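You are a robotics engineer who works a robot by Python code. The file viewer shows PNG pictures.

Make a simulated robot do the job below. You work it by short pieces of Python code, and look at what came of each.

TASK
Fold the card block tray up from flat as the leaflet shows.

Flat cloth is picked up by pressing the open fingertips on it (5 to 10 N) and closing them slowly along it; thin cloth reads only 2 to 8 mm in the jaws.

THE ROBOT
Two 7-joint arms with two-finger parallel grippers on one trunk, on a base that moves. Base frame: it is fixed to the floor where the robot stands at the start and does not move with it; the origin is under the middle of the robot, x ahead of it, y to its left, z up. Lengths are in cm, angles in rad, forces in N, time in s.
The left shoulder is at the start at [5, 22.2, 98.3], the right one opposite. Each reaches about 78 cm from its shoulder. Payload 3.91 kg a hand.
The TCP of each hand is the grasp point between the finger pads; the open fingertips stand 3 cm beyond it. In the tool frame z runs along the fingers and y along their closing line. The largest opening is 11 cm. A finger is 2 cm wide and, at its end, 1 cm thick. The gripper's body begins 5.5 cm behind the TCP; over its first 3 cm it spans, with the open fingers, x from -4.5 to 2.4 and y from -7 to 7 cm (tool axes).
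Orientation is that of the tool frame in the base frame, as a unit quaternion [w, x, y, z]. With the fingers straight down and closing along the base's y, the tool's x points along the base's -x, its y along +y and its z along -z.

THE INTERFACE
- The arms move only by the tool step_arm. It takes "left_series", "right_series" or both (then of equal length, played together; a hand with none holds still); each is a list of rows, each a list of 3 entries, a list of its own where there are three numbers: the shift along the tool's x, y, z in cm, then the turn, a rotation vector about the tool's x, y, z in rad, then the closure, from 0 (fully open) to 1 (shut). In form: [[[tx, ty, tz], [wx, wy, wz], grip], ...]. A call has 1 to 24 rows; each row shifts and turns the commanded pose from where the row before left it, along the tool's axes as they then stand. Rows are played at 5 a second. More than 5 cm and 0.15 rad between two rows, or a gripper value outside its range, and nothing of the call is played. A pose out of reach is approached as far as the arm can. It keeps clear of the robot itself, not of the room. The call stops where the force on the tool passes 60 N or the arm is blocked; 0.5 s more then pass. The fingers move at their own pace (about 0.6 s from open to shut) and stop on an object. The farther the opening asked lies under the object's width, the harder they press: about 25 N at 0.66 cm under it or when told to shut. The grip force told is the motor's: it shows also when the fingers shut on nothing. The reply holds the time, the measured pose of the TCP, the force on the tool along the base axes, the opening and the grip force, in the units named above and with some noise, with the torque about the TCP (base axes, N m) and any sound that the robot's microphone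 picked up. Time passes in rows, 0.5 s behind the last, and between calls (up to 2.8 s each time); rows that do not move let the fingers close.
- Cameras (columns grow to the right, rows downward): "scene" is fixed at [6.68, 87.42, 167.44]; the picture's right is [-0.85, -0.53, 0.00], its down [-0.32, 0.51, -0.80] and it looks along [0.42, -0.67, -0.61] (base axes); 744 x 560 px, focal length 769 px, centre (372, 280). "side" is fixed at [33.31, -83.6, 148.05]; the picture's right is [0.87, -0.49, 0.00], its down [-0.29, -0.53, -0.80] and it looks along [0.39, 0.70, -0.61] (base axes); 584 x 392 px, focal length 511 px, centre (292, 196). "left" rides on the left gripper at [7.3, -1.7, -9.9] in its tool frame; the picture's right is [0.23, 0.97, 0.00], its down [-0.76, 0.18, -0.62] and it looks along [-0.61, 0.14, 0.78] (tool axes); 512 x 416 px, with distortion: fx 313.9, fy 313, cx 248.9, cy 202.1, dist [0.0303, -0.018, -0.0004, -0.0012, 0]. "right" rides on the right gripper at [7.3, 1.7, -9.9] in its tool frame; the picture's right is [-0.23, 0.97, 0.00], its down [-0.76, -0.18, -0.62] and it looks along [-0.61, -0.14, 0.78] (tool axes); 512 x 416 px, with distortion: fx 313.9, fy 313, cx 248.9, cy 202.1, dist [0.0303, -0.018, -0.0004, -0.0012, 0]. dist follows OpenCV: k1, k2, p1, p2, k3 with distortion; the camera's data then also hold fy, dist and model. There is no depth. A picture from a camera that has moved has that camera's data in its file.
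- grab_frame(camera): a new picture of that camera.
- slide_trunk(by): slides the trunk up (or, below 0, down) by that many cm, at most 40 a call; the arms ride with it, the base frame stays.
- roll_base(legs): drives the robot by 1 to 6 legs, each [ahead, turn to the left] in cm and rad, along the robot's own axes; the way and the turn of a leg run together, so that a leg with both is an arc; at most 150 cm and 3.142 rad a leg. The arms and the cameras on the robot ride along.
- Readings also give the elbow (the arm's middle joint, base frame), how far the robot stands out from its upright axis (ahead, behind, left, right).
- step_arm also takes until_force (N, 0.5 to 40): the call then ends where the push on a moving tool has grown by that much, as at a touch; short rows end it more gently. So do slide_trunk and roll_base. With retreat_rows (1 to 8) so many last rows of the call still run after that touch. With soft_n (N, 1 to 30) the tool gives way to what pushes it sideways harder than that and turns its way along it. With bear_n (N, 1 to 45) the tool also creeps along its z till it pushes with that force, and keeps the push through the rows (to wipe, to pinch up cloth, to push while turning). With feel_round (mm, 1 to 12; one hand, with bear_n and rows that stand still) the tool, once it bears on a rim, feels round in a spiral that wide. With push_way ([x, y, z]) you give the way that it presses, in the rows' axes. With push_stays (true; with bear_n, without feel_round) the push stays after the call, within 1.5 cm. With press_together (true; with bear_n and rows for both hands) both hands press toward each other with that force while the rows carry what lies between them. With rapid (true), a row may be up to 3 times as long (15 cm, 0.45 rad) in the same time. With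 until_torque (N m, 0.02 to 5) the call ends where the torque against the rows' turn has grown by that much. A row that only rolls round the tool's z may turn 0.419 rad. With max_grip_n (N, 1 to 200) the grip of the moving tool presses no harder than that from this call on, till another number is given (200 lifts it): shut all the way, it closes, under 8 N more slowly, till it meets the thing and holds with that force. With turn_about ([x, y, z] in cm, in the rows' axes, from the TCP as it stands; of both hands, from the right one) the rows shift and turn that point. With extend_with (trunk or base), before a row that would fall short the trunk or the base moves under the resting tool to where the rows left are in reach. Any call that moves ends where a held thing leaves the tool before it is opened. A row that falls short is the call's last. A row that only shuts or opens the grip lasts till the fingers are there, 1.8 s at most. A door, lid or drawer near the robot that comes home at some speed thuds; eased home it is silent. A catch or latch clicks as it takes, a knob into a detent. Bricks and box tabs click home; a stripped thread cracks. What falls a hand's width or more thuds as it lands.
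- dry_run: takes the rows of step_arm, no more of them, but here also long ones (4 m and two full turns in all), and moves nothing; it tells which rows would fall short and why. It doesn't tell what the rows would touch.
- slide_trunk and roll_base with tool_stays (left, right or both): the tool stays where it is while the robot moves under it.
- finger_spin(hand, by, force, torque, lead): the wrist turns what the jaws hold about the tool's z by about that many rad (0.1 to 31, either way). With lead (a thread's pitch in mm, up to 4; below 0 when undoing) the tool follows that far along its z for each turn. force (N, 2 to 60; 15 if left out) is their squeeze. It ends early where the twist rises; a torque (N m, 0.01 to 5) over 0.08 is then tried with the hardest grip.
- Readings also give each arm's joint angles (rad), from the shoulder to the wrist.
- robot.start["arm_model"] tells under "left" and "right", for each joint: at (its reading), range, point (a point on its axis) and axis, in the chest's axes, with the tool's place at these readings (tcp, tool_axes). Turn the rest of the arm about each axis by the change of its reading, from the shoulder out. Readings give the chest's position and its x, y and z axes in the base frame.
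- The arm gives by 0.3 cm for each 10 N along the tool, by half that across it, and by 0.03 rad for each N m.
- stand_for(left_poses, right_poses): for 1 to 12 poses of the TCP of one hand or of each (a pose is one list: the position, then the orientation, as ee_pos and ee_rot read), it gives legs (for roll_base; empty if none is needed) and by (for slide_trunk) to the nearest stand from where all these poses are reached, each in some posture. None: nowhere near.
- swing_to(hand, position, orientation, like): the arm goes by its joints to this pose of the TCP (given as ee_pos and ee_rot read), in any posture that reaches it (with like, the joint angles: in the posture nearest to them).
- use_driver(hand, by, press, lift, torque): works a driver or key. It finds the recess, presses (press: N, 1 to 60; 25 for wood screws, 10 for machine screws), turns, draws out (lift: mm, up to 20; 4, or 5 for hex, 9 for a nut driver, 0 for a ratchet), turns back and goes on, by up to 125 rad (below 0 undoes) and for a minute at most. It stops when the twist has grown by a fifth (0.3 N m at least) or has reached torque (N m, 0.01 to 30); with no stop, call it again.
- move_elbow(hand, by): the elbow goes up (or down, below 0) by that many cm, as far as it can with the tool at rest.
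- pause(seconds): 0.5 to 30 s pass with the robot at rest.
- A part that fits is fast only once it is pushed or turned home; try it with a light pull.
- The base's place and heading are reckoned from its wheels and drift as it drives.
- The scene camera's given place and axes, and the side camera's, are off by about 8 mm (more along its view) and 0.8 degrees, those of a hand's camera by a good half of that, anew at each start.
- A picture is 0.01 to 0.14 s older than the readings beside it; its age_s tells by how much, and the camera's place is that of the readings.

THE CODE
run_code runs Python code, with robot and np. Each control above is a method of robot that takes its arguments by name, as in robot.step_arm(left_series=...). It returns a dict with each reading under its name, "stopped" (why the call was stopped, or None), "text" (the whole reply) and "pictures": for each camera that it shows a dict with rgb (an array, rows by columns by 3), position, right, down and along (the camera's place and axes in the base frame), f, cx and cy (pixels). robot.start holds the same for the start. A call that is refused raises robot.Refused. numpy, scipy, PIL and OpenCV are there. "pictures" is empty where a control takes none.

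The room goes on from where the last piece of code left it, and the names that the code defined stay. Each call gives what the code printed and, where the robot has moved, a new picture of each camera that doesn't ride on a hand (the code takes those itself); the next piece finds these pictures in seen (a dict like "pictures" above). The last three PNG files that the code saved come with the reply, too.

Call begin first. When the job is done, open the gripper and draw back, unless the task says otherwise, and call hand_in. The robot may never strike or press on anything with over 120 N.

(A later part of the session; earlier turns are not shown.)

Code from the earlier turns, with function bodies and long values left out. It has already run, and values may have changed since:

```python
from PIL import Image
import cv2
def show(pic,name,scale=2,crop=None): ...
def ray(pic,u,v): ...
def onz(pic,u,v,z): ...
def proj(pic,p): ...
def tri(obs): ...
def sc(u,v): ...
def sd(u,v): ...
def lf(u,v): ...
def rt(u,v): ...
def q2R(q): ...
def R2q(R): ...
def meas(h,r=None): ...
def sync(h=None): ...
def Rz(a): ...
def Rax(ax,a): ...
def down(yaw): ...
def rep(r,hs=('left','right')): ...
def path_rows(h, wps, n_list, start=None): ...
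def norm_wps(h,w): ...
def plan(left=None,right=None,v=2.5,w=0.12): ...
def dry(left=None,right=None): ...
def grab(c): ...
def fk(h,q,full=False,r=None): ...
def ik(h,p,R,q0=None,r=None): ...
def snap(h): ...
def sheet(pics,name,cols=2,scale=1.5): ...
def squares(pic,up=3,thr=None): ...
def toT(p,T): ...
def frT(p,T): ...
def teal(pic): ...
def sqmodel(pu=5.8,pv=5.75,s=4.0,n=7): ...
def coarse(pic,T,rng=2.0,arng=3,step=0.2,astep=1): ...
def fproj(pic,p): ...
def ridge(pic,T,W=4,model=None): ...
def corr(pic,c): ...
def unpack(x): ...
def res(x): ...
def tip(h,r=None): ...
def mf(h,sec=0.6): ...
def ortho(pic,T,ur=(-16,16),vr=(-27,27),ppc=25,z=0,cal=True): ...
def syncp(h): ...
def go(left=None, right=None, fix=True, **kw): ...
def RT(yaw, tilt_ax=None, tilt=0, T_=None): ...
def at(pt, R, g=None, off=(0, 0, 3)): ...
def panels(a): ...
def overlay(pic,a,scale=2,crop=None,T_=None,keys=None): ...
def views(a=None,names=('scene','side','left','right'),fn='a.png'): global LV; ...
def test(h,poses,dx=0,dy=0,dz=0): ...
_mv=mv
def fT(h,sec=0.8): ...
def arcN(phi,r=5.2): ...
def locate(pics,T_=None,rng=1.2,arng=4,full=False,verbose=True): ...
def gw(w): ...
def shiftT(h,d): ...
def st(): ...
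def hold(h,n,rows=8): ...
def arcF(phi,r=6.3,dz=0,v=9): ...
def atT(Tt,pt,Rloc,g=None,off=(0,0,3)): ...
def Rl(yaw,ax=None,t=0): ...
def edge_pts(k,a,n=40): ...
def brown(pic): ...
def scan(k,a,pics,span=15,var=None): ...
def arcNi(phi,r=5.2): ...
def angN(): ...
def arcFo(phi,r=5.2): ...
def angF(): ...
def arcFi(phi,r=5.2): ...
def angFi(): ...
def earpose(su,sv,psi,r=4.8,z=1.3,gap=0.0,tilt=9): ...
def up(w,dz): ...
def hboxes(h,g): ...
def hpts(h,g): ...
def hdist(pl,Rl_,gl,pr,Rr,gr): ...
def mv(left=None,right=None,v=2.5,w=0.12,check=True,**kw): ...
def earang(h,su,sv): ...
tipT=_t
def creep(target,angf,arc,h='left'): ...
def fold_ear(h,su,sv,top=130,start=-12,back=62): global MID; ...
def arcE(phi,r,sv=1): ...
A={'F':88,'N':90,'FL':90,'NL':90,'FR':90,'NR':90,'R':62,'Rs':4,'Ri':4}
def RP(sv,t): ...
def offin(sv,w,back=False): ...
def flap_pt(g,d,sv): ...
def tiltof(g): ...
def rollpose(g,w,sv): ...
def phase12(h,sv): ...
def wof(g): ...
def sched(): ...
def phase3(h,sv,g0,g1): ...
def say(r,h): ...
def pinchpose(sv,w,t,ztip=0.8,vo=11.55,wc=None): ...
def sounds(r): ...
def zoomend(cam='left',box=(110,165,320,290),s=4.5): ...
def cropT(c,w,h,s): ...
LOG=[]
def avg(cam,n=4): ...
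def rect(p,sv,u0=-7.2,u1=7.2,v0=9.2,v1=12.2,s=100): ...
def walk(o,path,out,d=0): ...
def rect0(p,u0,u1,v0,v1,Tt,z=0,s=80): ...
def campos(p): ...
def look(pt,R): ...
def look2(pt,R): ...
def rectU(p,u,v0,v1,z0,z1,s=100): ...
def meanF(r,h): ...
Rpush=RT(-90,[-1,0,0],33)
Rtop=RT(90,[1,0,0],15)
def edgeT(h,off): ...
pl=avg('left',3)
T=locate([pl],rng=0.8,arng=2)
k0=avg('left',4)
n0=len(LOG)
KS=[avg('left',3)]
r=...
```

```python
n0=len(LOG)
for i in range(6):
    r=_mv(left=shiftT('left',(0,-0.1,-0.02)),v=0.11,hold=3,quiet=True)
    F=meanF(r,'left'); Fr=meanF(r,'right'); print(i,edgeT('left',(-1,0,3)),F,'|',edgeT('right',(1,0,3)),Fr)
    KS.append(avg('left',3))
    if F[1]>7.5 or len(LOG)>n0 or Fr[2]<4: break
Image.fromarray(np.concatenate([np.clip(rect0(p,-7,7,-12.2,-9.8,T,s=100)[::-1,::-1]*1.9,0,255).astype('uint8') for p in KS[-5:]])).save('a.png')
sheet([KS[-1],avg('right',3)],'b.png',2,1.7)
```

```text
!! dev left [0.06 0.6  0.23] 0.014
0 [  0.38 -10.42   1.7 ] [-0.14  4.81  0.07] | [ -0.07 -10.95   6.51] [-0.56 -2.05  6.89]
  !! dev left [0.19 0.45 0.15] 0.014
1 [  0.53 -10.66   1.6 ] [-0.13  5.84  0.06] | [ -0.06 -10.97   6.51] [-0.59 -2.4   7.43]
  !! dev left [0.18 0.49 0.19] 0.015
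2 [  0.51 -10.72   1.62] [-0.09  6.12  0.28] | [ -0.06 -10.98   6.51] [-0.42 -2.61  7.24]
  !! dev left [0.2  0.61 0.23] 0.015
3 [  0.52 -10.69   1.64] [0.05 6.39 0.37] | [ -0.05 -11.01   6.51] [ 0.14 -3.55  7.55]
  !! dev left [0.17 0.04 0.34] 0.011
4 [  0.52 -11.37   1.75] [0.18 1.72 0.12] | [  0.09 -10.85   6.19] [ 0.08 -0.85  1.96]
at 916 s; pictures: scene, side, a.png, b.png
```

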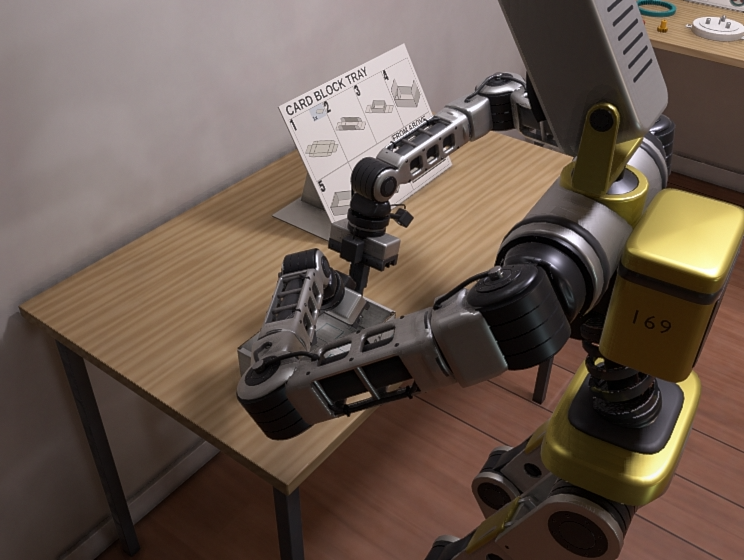

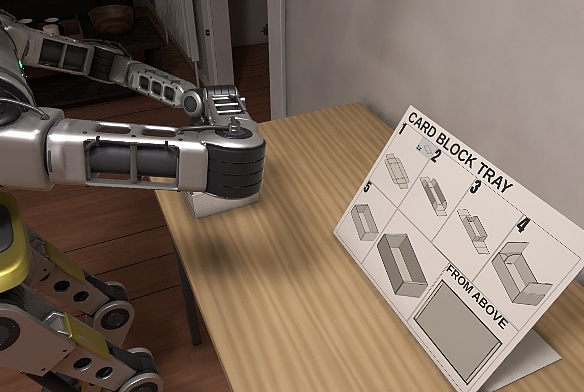

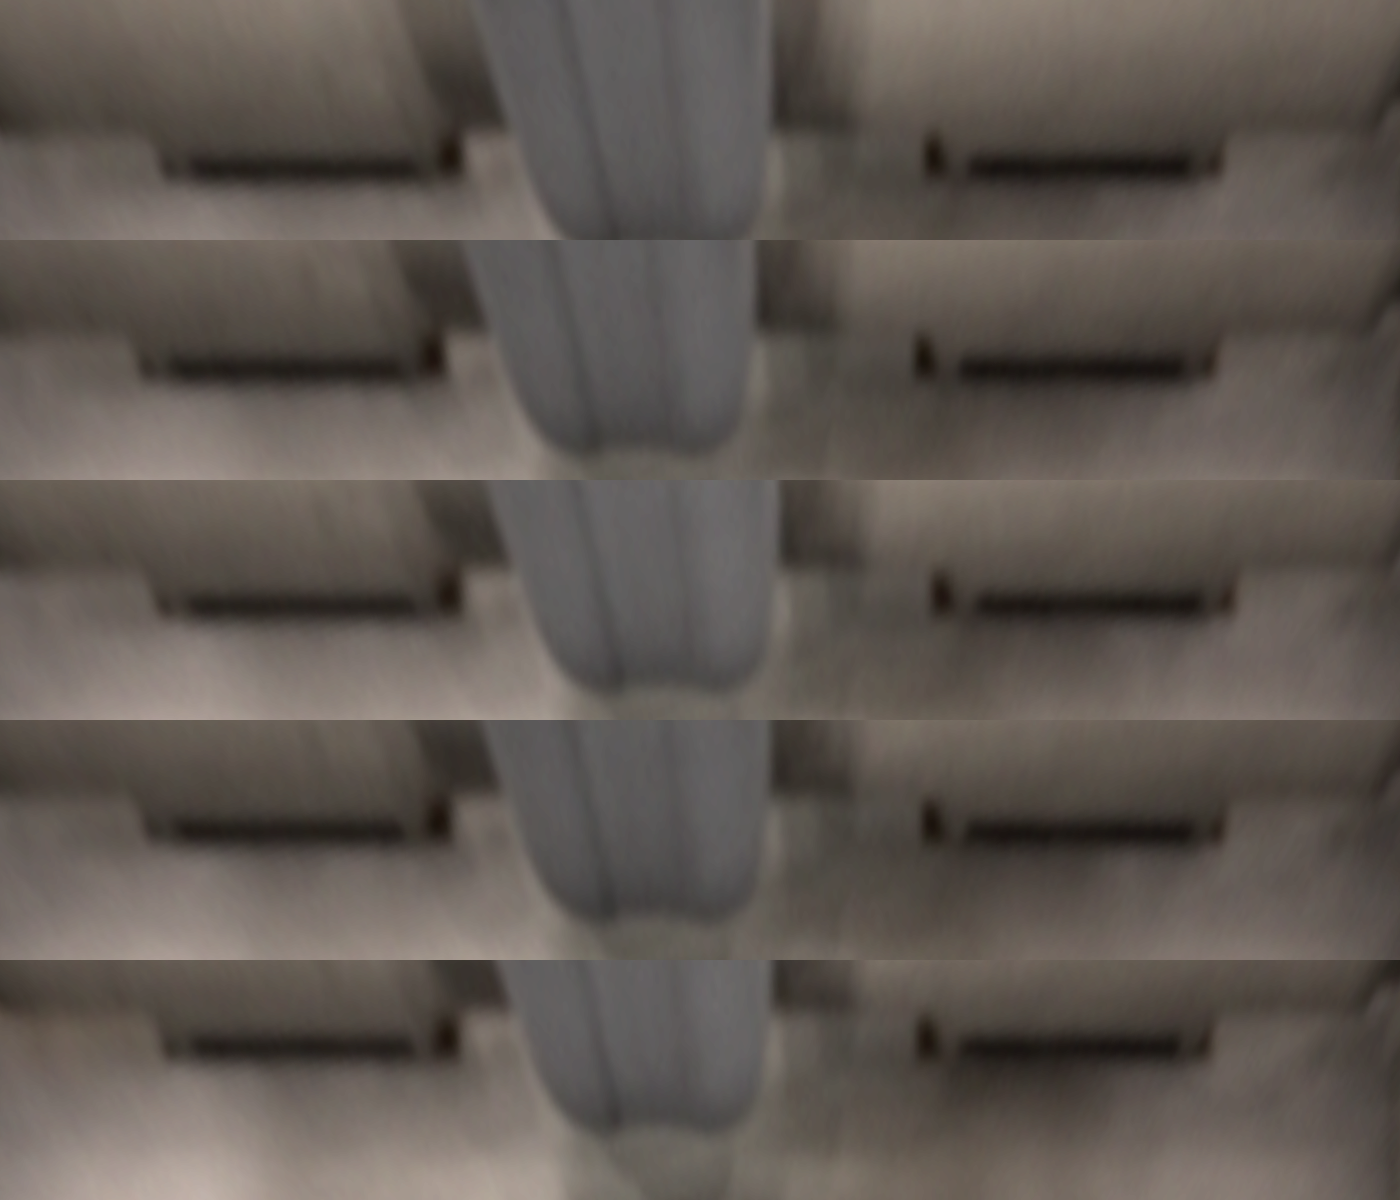

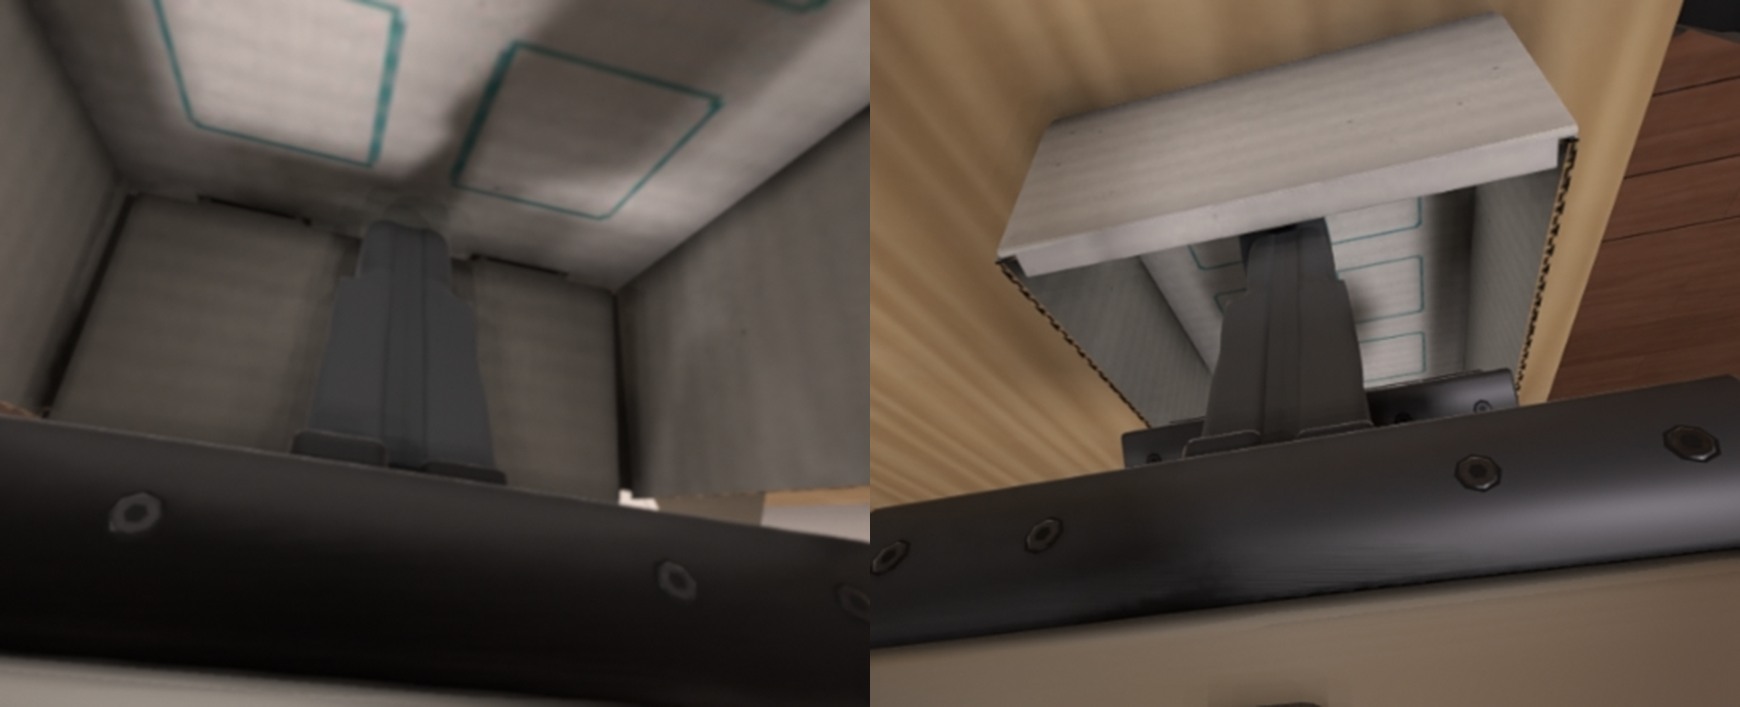

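```python
_mv(left=shiftT('left',(0,1.3,0.1)),v=0.4,quiet=True)
_mv(right=shiftT('right',(0,0,3)),v=0.6,quiet=True)
sync()
Rback=RT(90,[1,0,0],25)
go(right=at((0,-15.5,9),Rback,1.0,off=(-1,0,3)))
robot.pause(seconds=0.5)
pl=avg('left',3);pr=avg('right',3)
T=locate([pr],T_=T+[0,-1,0,0],rng=1.0,arng=3); print(locate([pl],rng=0.8,arng=2))
sheet([overlay(pl,A,1.6,keys=['R','Ri']),overlay(pr,A,1.6,keys=['R','Ri'])],'b.png',2,1)
st()
```

```text
!! dev left [0.11 0.32 0.19] 0.01
T [63.65 11.31 78.27 -5.44] n [24] rms 0.19
T [63.4  11.51 78.27 -3.7 ] n [50] rms 0.57
[63.4  11.51 78.27 -3.7 ]
  left tip [ 0.43 -7.97  1.15] F [0.14 0.35 0.23] M [-0.    0.01 -0.02] dev [0.01 0.   0.01] [0. 0. 0.] w 0.0
  right tip [  0.22 -15.34   8.3 ] F [ 0.12 -0.08  0.17] M [ 0.    0.   -0.02] dev [ 0.04  0.04 -0.28] [-0.13 -0.31  0.03] w 0.01
at 921 s; pictures: scene, side, b.png
```

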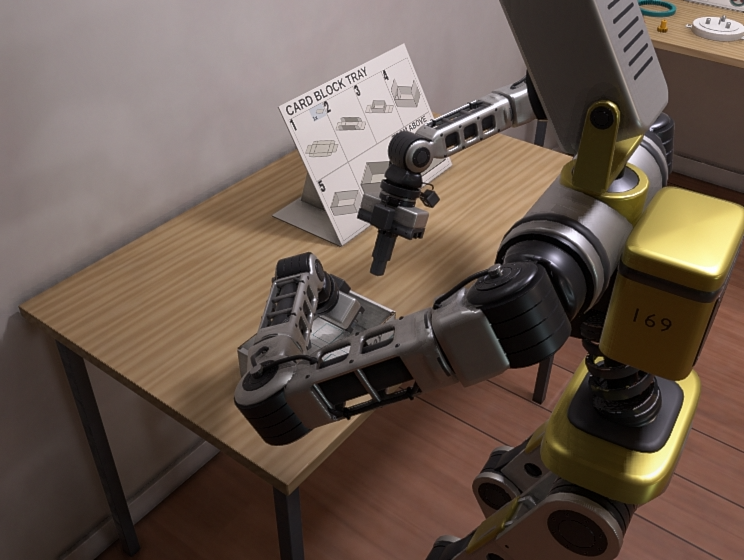

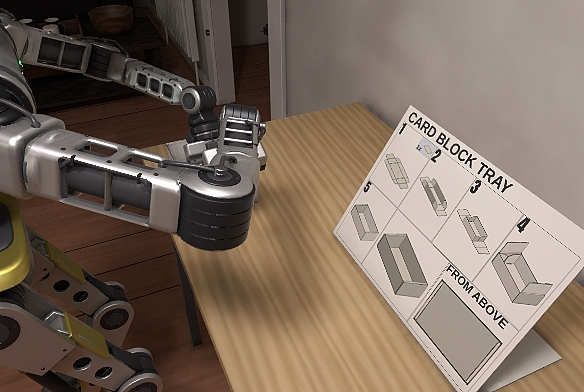

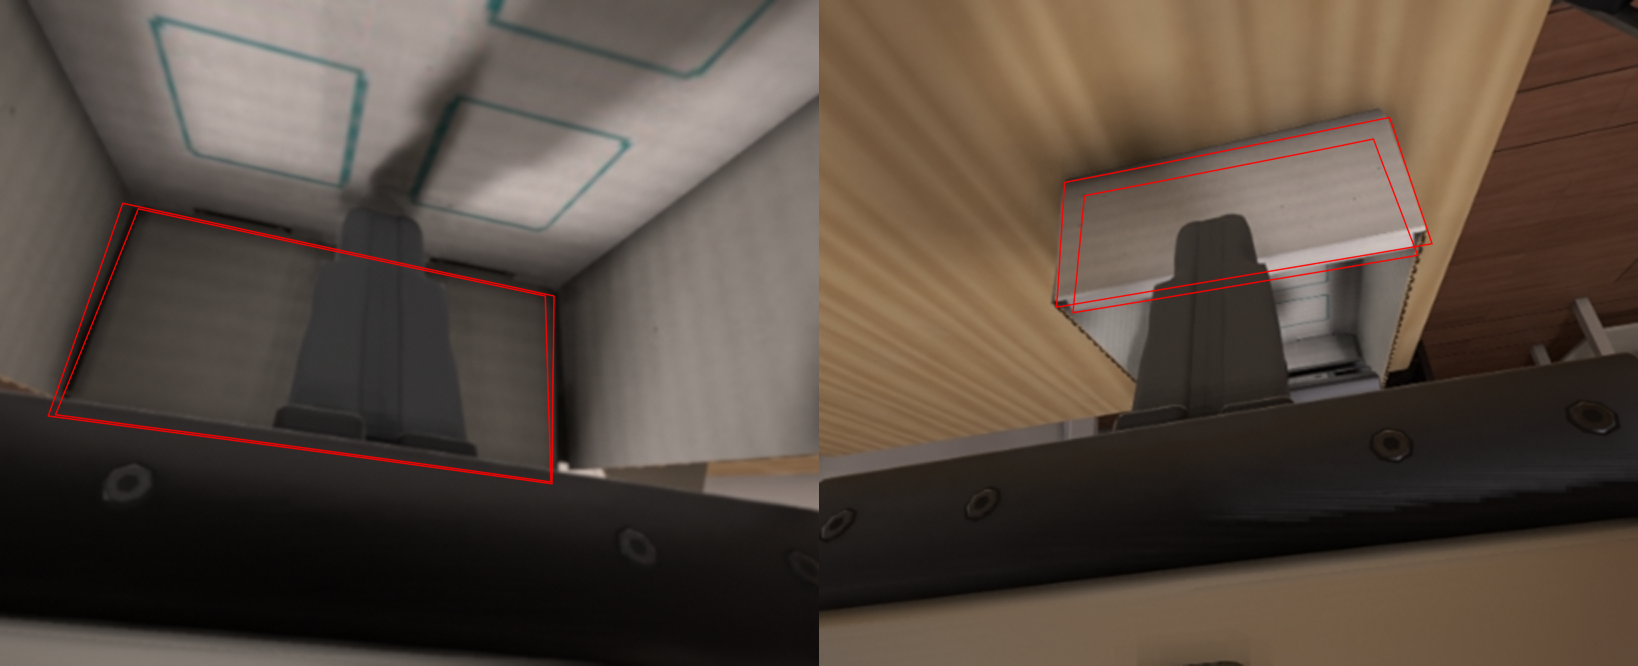

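```python
T=np.array([63.45,11.45,78.27,-3.7])
Rpush=RT(-90,[-1,0,0],31); Rback=RT(90,[1,0,0],25)
go(right=at((0,-13.0,4),Rback,1.0,off=(-1,0,3)))
go(left=at((0,-9.3,1.6),Rpush,1.0,off=(-1,0,3)))
go(right=at((0,-12.2,1.5),Rback,1.0,off=(-1,0,3)),v=0.8)
print(edgeT('left',(-1,0,3)),edgeT('right',(-1,0,3)))
n0=len(LOG)
r=_mv(left=shiftT('left',(0,-1.0,0)),v=0.25,hold=3,quiet=True)
KS=[avg('left',3)]
for i in range(16):
    r=_mv(left=shiftT('left',(0,-0.15,0)),v=0.16,hold=3,quiet=True)
    F=meanF(r,'left'); Fr=meanF(r,'right'); print(i,edgeT('left',(-1,0,3)),F,'|',edgeT('right',(-1,0,3)),Fr)
    if F[1]>0.7: KS.append(avg('left',3))
    if F[1]>6 or len(LOG)>n0: break
def strip(ps,fn='a.png'):
    Image.fromarray(np.concatenate([np.clip(rect0(p,-7,7,-12.8,-10.2,T,s=100)[::-1,::-1]*1.9,0,255).astype('uint8') for p in ps])).save(fn)
strip(KS[:1]+KS[1:][-4:])
```

```text
!! dev left [-0.25 -0.2   0.14] 0.007
[-0.23 -9.5   1.75] [  0.12 -12.14   1.49]
0 [ -0.16 -10.54   1.53] [-0.19 -0.2  -0.11] | [  0.13 -12.14   1.5 ] [ 0.16 -0.33  0.07]
1 [  0.06 -10.73   1.5 ] [-0.06  0.05  0.05] | [  0.13 -12.15   1.49] [ 0.36 -0.03  0.1 ]
2 [ -0.05 -10.78   1.49] [-0.26  0.55 -0.05] | [  0.13 -12.15   1.49] [ 0.01  0.17 -0.07]
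3 [ -0.05 -11.08   1.48] [-0.39 -0.2   0.24] | [  0.13 -12.14   1.49] [ 0.05 -0.61  0.03]
4 [  0.05 -11.23   1.45] [-0.08  0.95  0.24] | [  0.13 -12.18   1.49] [ 0.25 -0.8   0.14]
5 [  0.05 -11.21   1.44] [ 0.    2.3  -0.35] | [  0.09 -12.4    1.47] [ 0.18 -2.37 -0.02]
6 [  0.1  -11.28   1.44] [ 0.03  3.95 -0.01] | [ -0.01 -12.29   1.39] [-0.02 -3.56  0.09]
7 [  0.05 -11.4    1.32] [-0.05  4.98 -0.14] | [  0.01 -12.53   1.5 ] [-0.09 -4.79  0.32]
  !! dev left [ 0.09  0.24 -0.21] 0.008
8 [  0.08 -11.4    1.38] [-0.11  6.4  -0.21] | [  0.01 -12.59   1.48] [-0.08 -5.92  0.21]
at 935 s; pictures: scene, side, a.png
```

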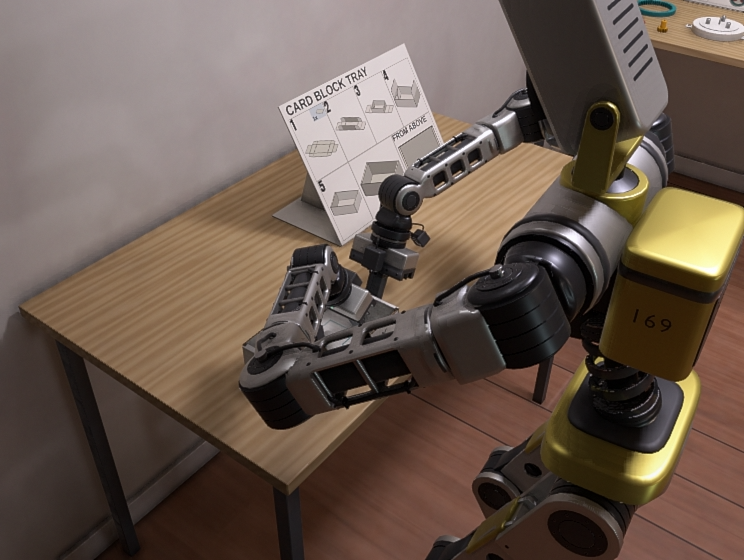

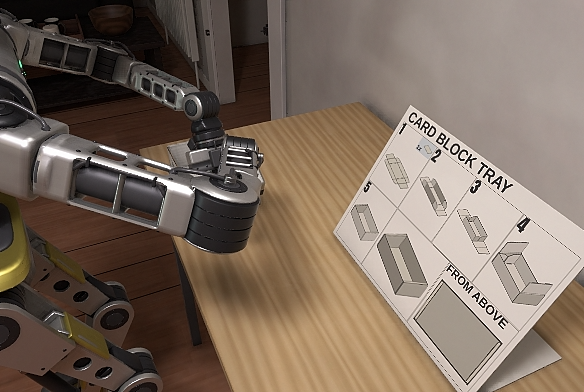

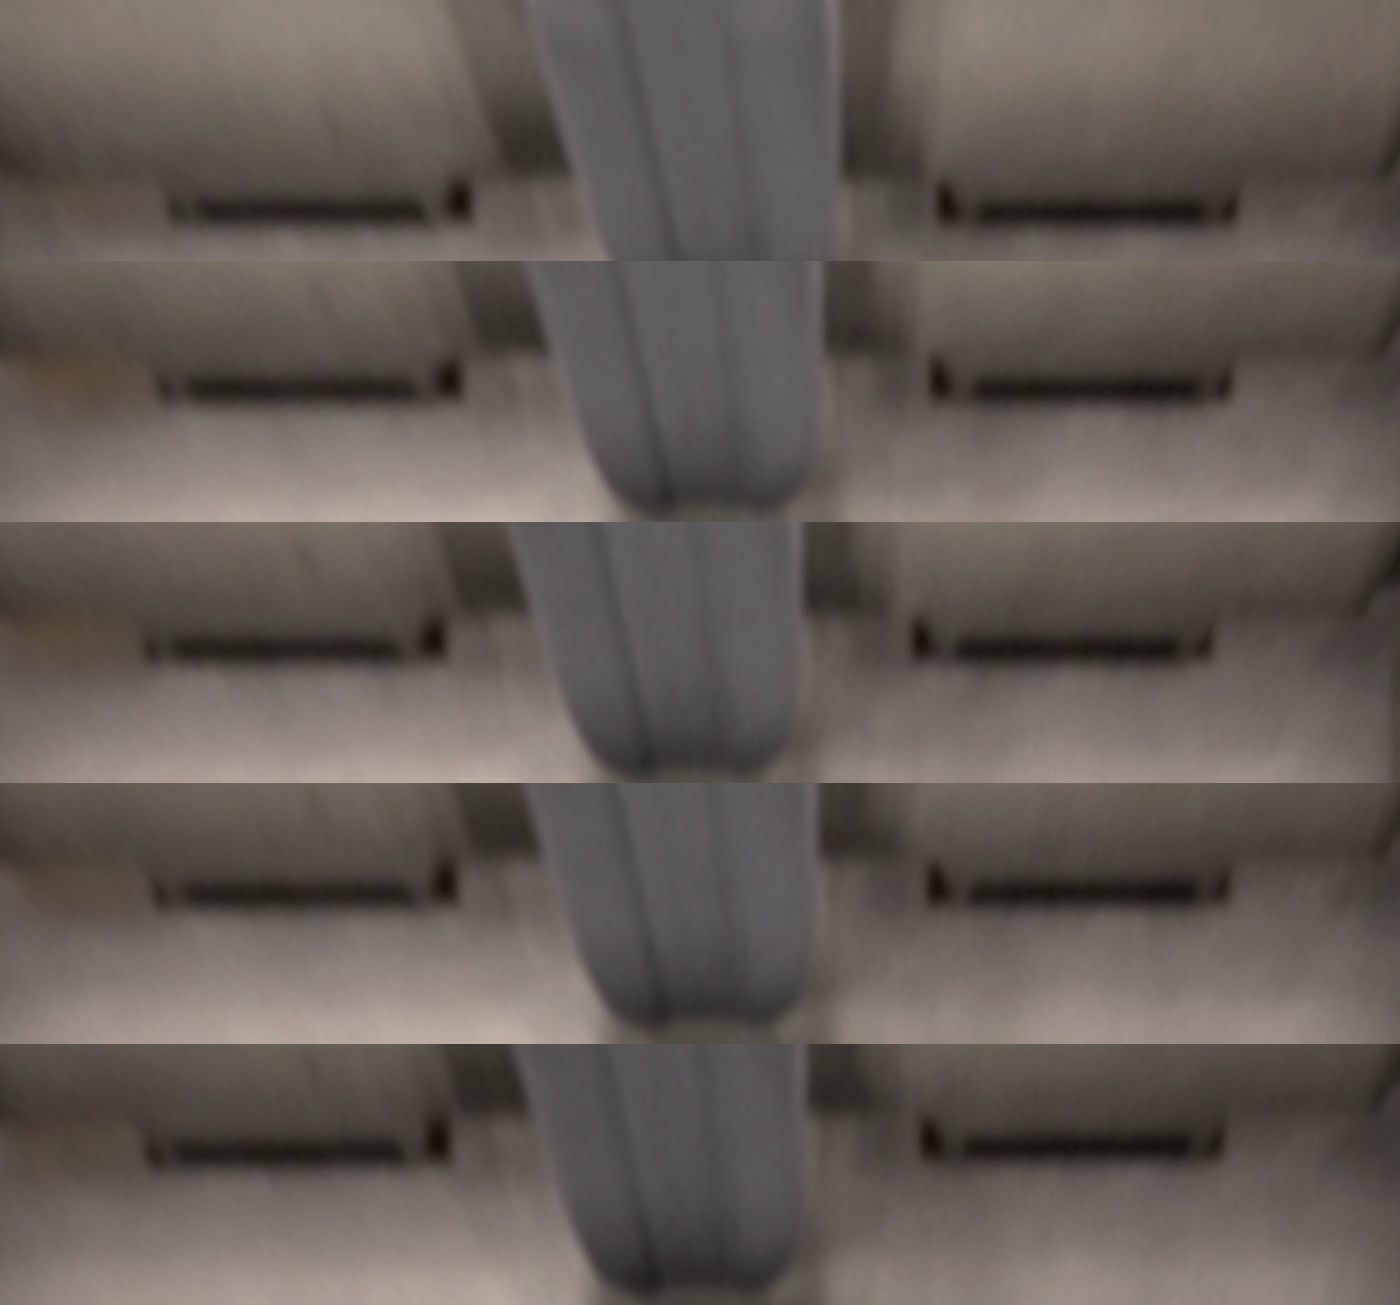

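```python
n0=len(LOG); K2=[KS[-1]]
for i in range(6):
    r=_mv(left=shiftT('left',(0,-0.1,0)),right=shiftT('right',(0,0.08,0)),v=0.16,hold=3,quiet=True)
    F=meanF(r,'left'); Fr=meanF(r,'right'); print(i,edgeT('left',(-1,0,3)),F,'|',edgeT('right',(-1,0,3)),Fr)
    if F[1]>10.5 or len(LOG)>n0: break
K2.append(avg('left',3))
for i in range(5):
    if len(LOG)>n0: break
    r=_mv(left=shiftT('left',(0,0,-0.12)),v=0.16,hold=3,quiet=True)
    F=meanF(r,'left'); Fr=meanF(r,'right'); print('down',i,edgeT('left',(-1,0,3)),F,'|',edgeT('right',(-1,0,3)),Fr)
    K2.append(avg('left',3))
    if F[2]>9 or edgeT('left',(1,0,3))[2]<0.05: break
strip(K2[:2]+K2[2:][-3:])
```

```text
!! dev right [ 0.01 -0.41  0.05] 0.007
0 [  0.11 -11.61   1.41] [-0.06  6.83 -0.15] | [  0.05 -12.54   1.54] [-0.18 -7.34 -0.12]
1 [  0.04 -11.68   1.4 ] [ 0.21  9.08 -0.22] | [  0.18 -12.3    1.41] [ 0.11 -8.66  0.05]
  !! dev right [ 0.13 -0.36 -0.06] 0.012
2 [  0.03 -11.72   1.38] [-0.12 10.08  0.3 ] | [  0.16 -12.33   1.42] [  0.09 -10.21  -0.19]
  !! dev left [-0.01  0.35 -0.15] 0.015
  !! dev right [-0.   -0.71 -0.01] 0.012
3 [ -0.02 -11.68   1.42] [-0.24 11.5  -0.31] | [  0.05 -12.61   1.47] [  0.15 -11.61   0.11]
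  !! dev left [ 0.22  0.4  -0.06] 0.015
down 0 [  0.21 -11.61   1.39] [ 0.13 11.02 -0.05] | [  0.05 -12.61   1.48] [  0.33 -11.42   0.08]
  !! dev left [ 0.29  0.4  -0.19] 0.013
down 1 [  0.28 -11.61   1.15] [-0.08 10.73  0.45] | [  0.05 -12.6    1.48] [  0.  -11.2   0. ]
  !! dev left [ 0.15  0.28 -0.11] 0.014
down 2 [  0.15 -11.74   1.11] [ 0.03 11.55  0.28] | [  0.04 -12.61   1.48] [ -0.   -11.25   0.17]
  !! dev left [ 0.02  0.31 -0.02] 0.013
down 3 [  0.02 -11.72   1.08] [ 0.16 10.87  1.3 ] | [  0.04 -12.6    1.48] [ -0.4  -10.87  -0.31]
  !! dev left [0.05 0.31 0.09] 0.013
down 4 [  0.05 -11.72   1.07] [-0.43 11.32  2.3 ] | [  0.04 -12.6    1.48] [  0.69 -11.48  -0.17]
at 943 s; pictures: scene, side, a.png
```

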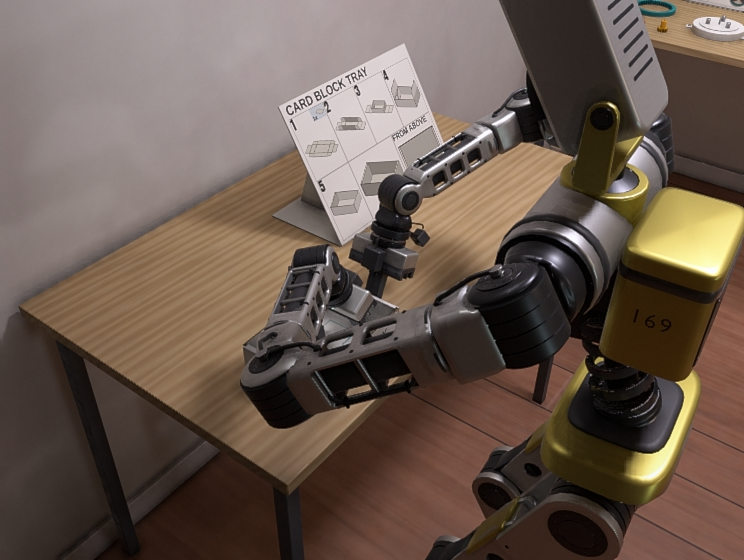

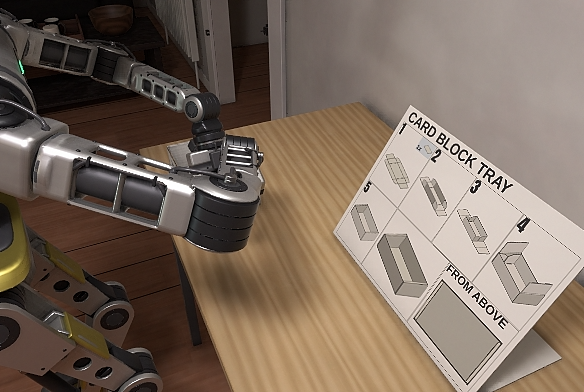

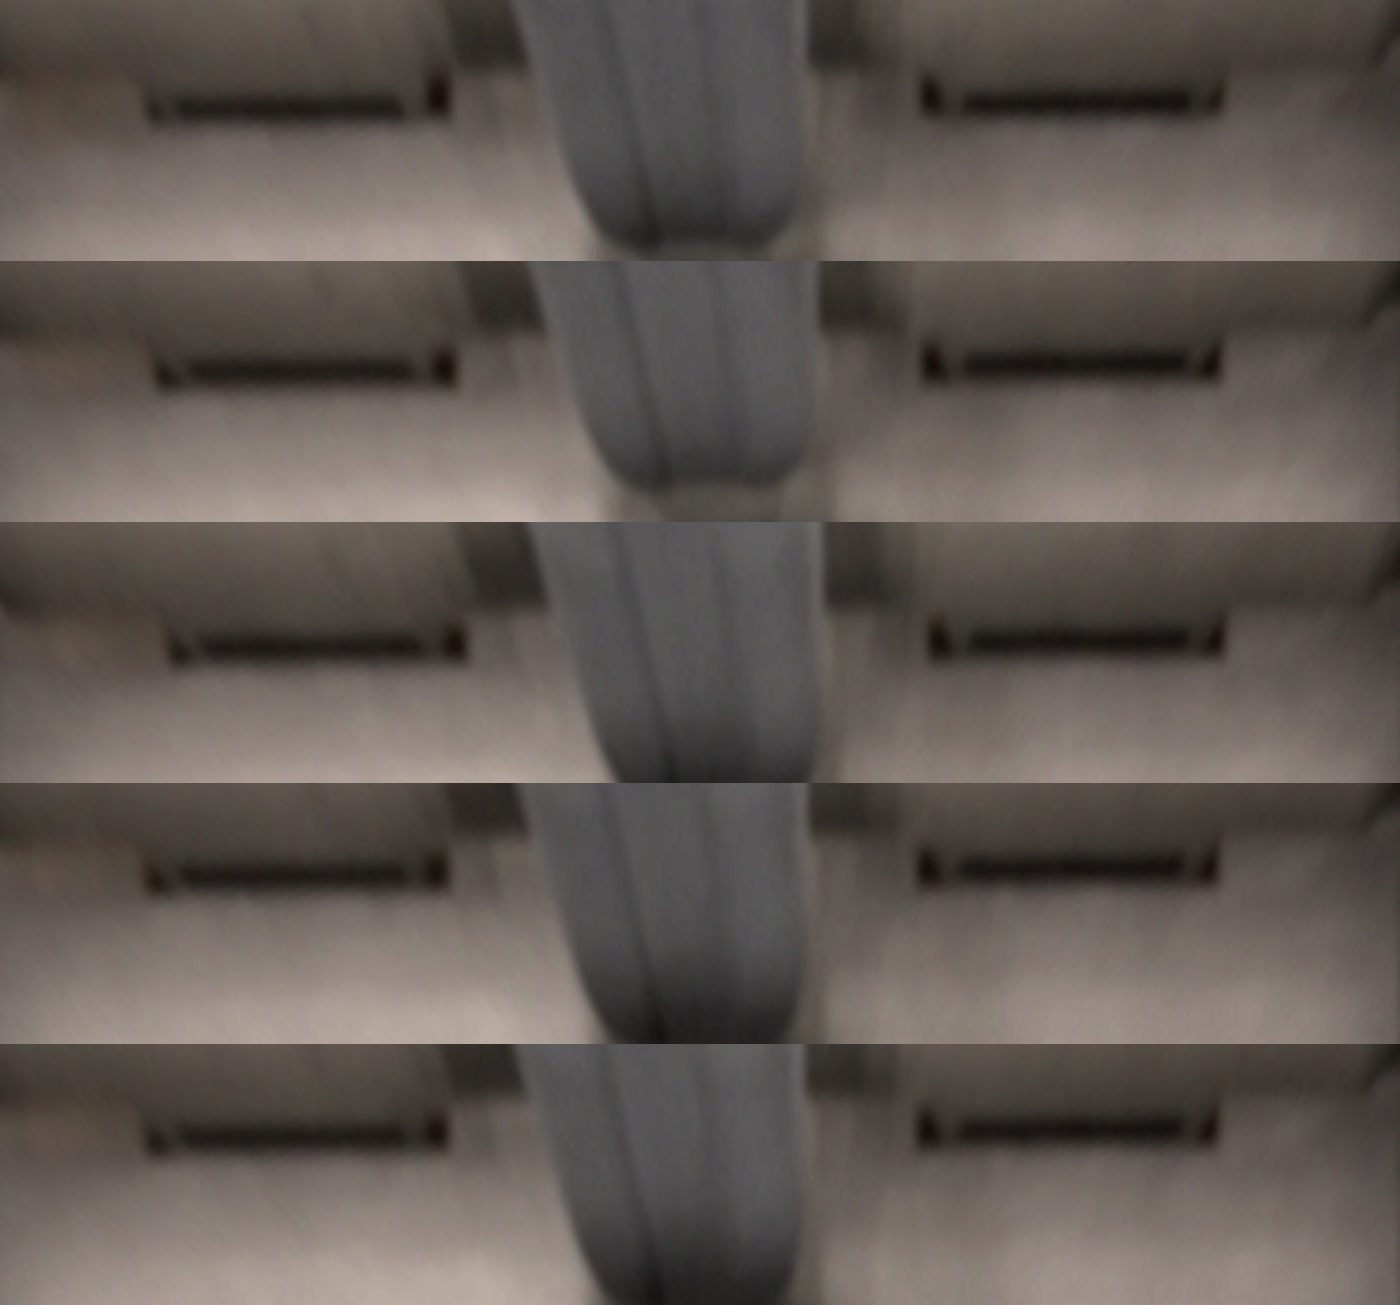

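```python
ims=[]
for p in K2:
    a=p['rgb'][100:190,100:360].astype(float); ims.append(cv2.resize((255*np.clip(a/140,0,1)).astype('uint8'),None,fx=3,fy=3,interpolation=cv2.INTER_CUBIC)); print(campos(p))
ims+= [ims[-1]*0]*(len(ims)%2)
sheet(ims,'a.png',2,1)
show(avg('right',3),'b.png',2)
st()
```

```text
[-1.33  1.54  7.97]
[-1.47  1.27  8.09]
[-1.4   1.29  8.07]
[-1.39  1.23  7.78]
[-1.49  1.31  7.7 ]
[-1.36  1.2   7.73]
[-1.33  1.21  7.72]
  left tip [  0.04 -10.86   0.56] F [-0.28 11.43  2.4 ] M [ 0.23  0.01 -0.06] dev [0.03 0.31 0.09] [0.57 0.05 0.49] w 0.0
  right tip [  0.03 -13.51   1.07] F [  0.4  -11.     0.11] M [-0.26 -0.01 -0.04] dev [ 0.03 -0.69  0.  ] [-0.57  0.13 -0.34] w 0.01
at 944 s; pictures: scene, side, a.png, b.png
```

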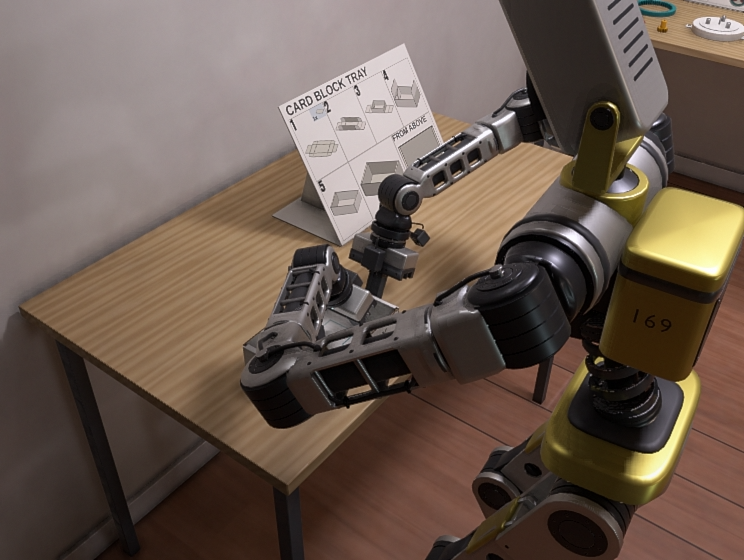

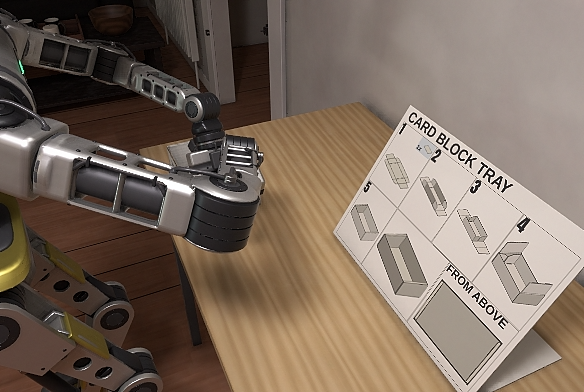

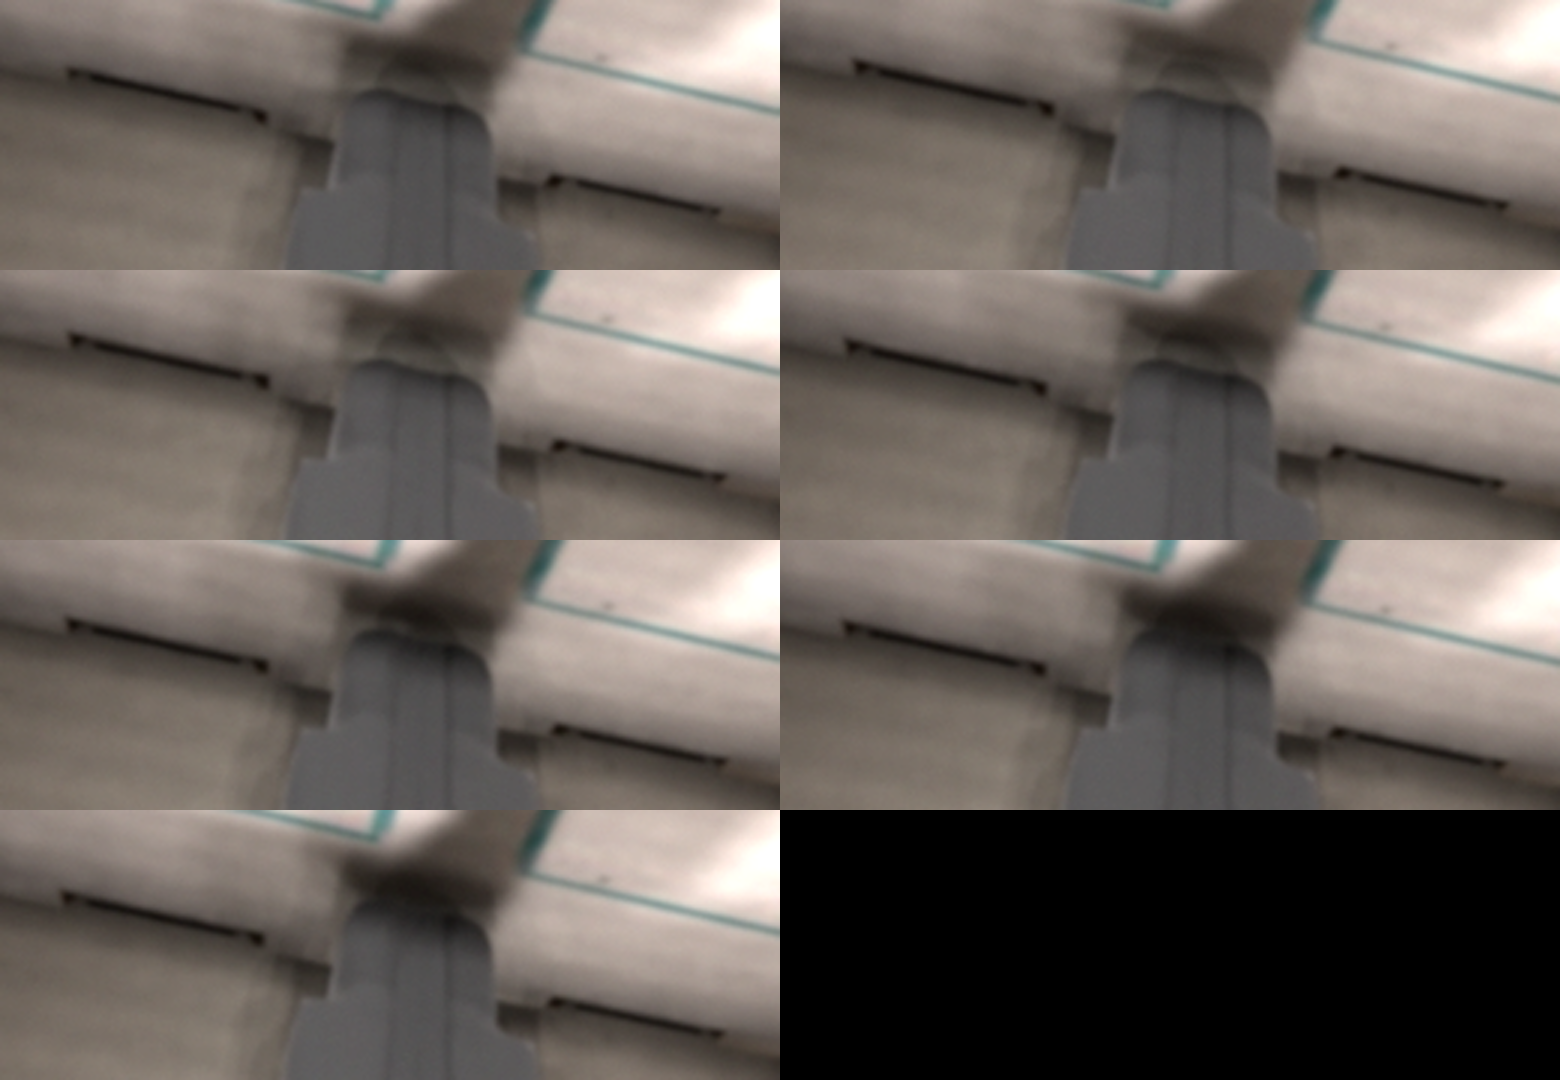

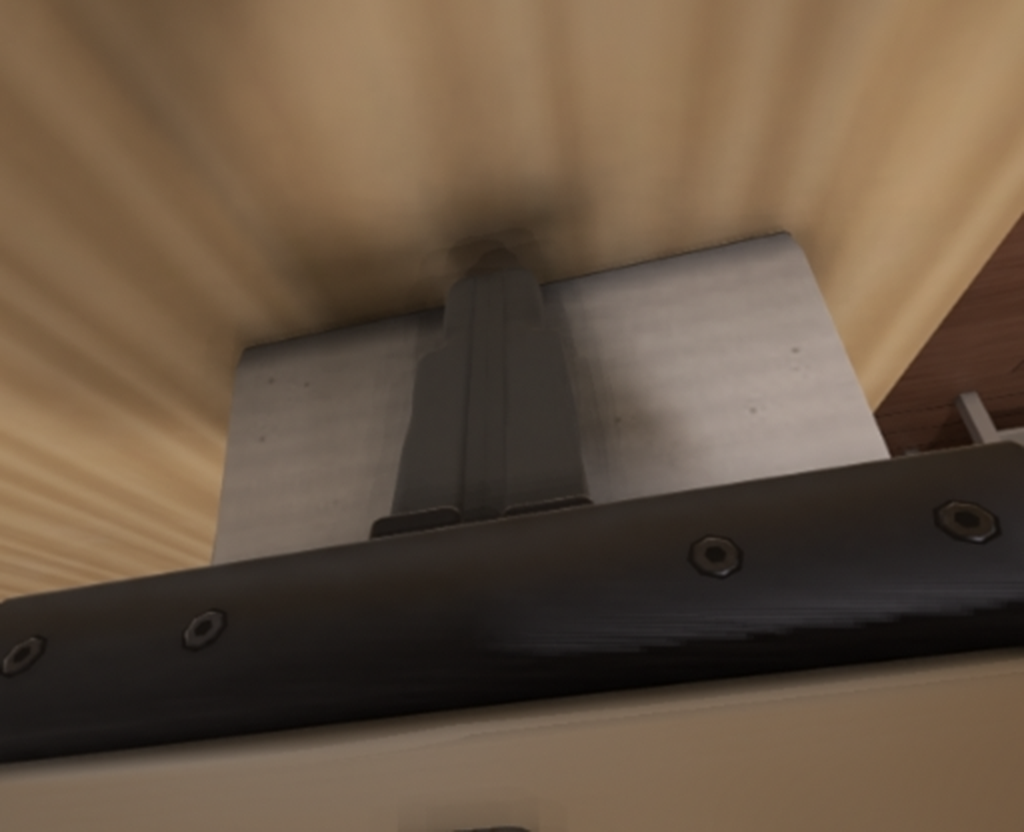

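```python
_mv(left=shiftT('left',(0,0.8,0.3)),right=shiftT('right',(0,-0.8,0)),v=0.2,quiet=True)
sync()
_mv(left=shiftT('left',(0,2.2,0.5)),right=shiftT('right',(0,-1.5,0.5)),v=0.8,quiet=True)
robot.pause(seconds=0.5)
pl=avg('left',4)
T=locate([pl],T_=T+[0,-1,0,0],rng=1.0,arng=3)
Rv=RT(90)
go(right=[at((0,-14.5,9),Rback,1.0),at((0,-10.65,9.5),Rv,1.0)])
go(right=at((0,-10.65,7.3),Rv,1.0))
robot.pause(seconds=0.5)
print(tipT('right'),tipT('left'))
pl=avg('left',4); pr=avg('right',3)
sheet([pl,pr],'b.png',2,1.7)
def strip(ps,fn='a.png'):
    Image.fromarray(np.concatenate([np.clip(rect0(p,-7,7,-11.7,-9.7,T,s=100)[::-1,::-1]*1.9,0,255).astype('uint8') for p in ps])).save(fn)
strip([pl])
```

```text
T [63.54 10.37 78.27 -3.03] n [67] rms 0.44
[ -0.23 -10.59   7.37] [-0.23 -7.24  1.22]
at 951 s; pictures: scene, side, b.png, a.png
```

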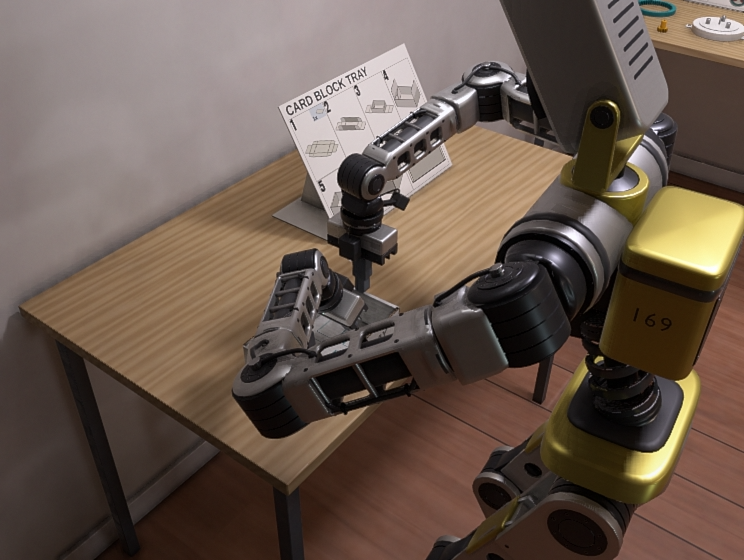

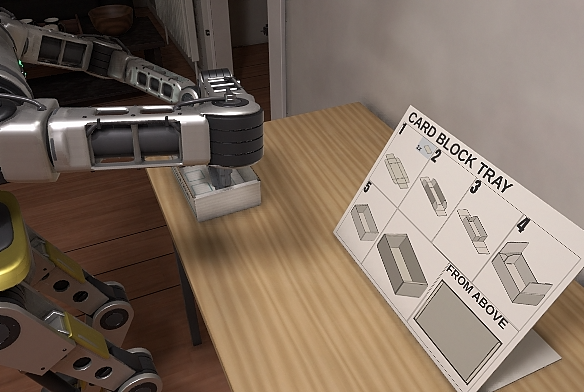

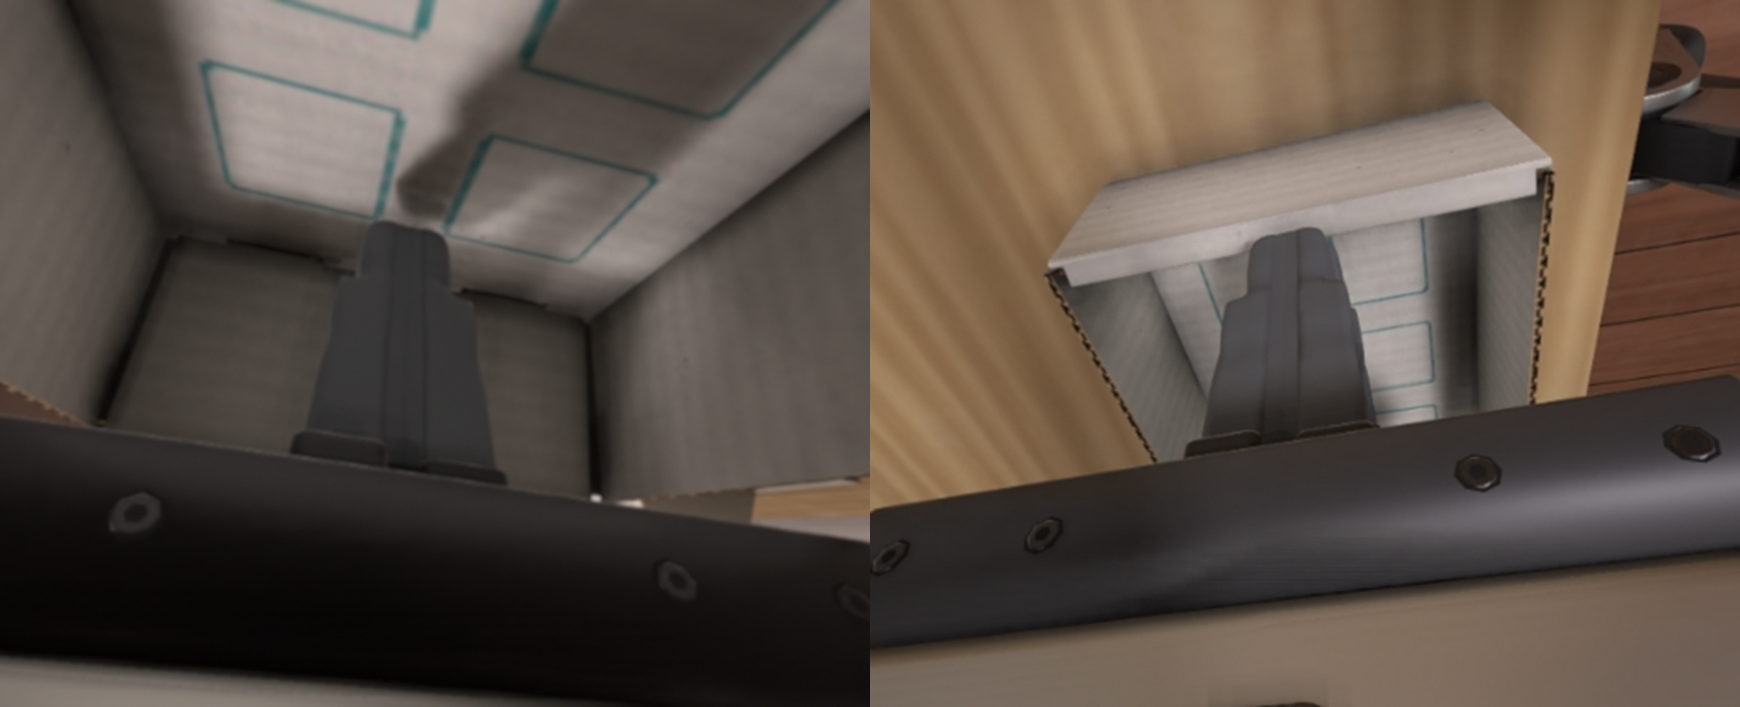

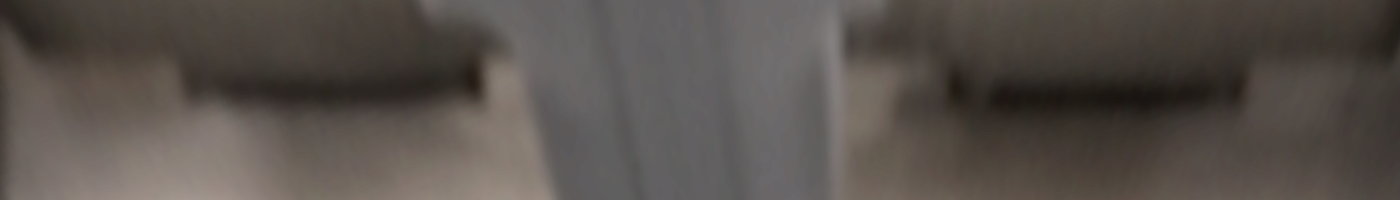

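```python
n0=len(LOG); K3=[pl]
r=_mv(right=shiftT('right',(0,-0.1,-0.6)),v=0.15,hold=3,quiet=True); print(tipT('right'),meanF(r,'right'))
for i in range(16):
    r=_mv(right=shiftT('right',(0,0,-0.1)),v=0.1,hold=3,quiet=True)
    F=meanF(r,'right'); print(i,tipT('right'),F)
    if F[2]>8: K3.append(avg('left',3))
    if F[2]>20 or len(LOG)>n0: break
K3.append(avg('left',3))
strip(K3[:1]+K3[1:][-5:])
show(avg('right',3),'b.png',2)
```

```text
[ -0.16 -10.81   6.85] [-0.01  0.11 -0.05]
0 [ -0.3  -10.75   6.6 ] [ 0.15 -0.32  0.13]
1 [ -0.23 -10.79   6.44] [-0.3  -0.08 -0.41]
2 [ -0.23 -10.77   6.4 ] [ 0.07 -0.14  1.56]
3 [ -0.22 -10.81   6.39] [-0.65  0.55  2.04]
   LOG 957.3 ['heard: click, click']
  !! dev right [-0.25  0.03  0.35] 0.007
4 [ -0.27 -10.73   6.55] [-0.43  0.36  4.47]
at 957 s; pictures: scene, side, a.png, b.png
```

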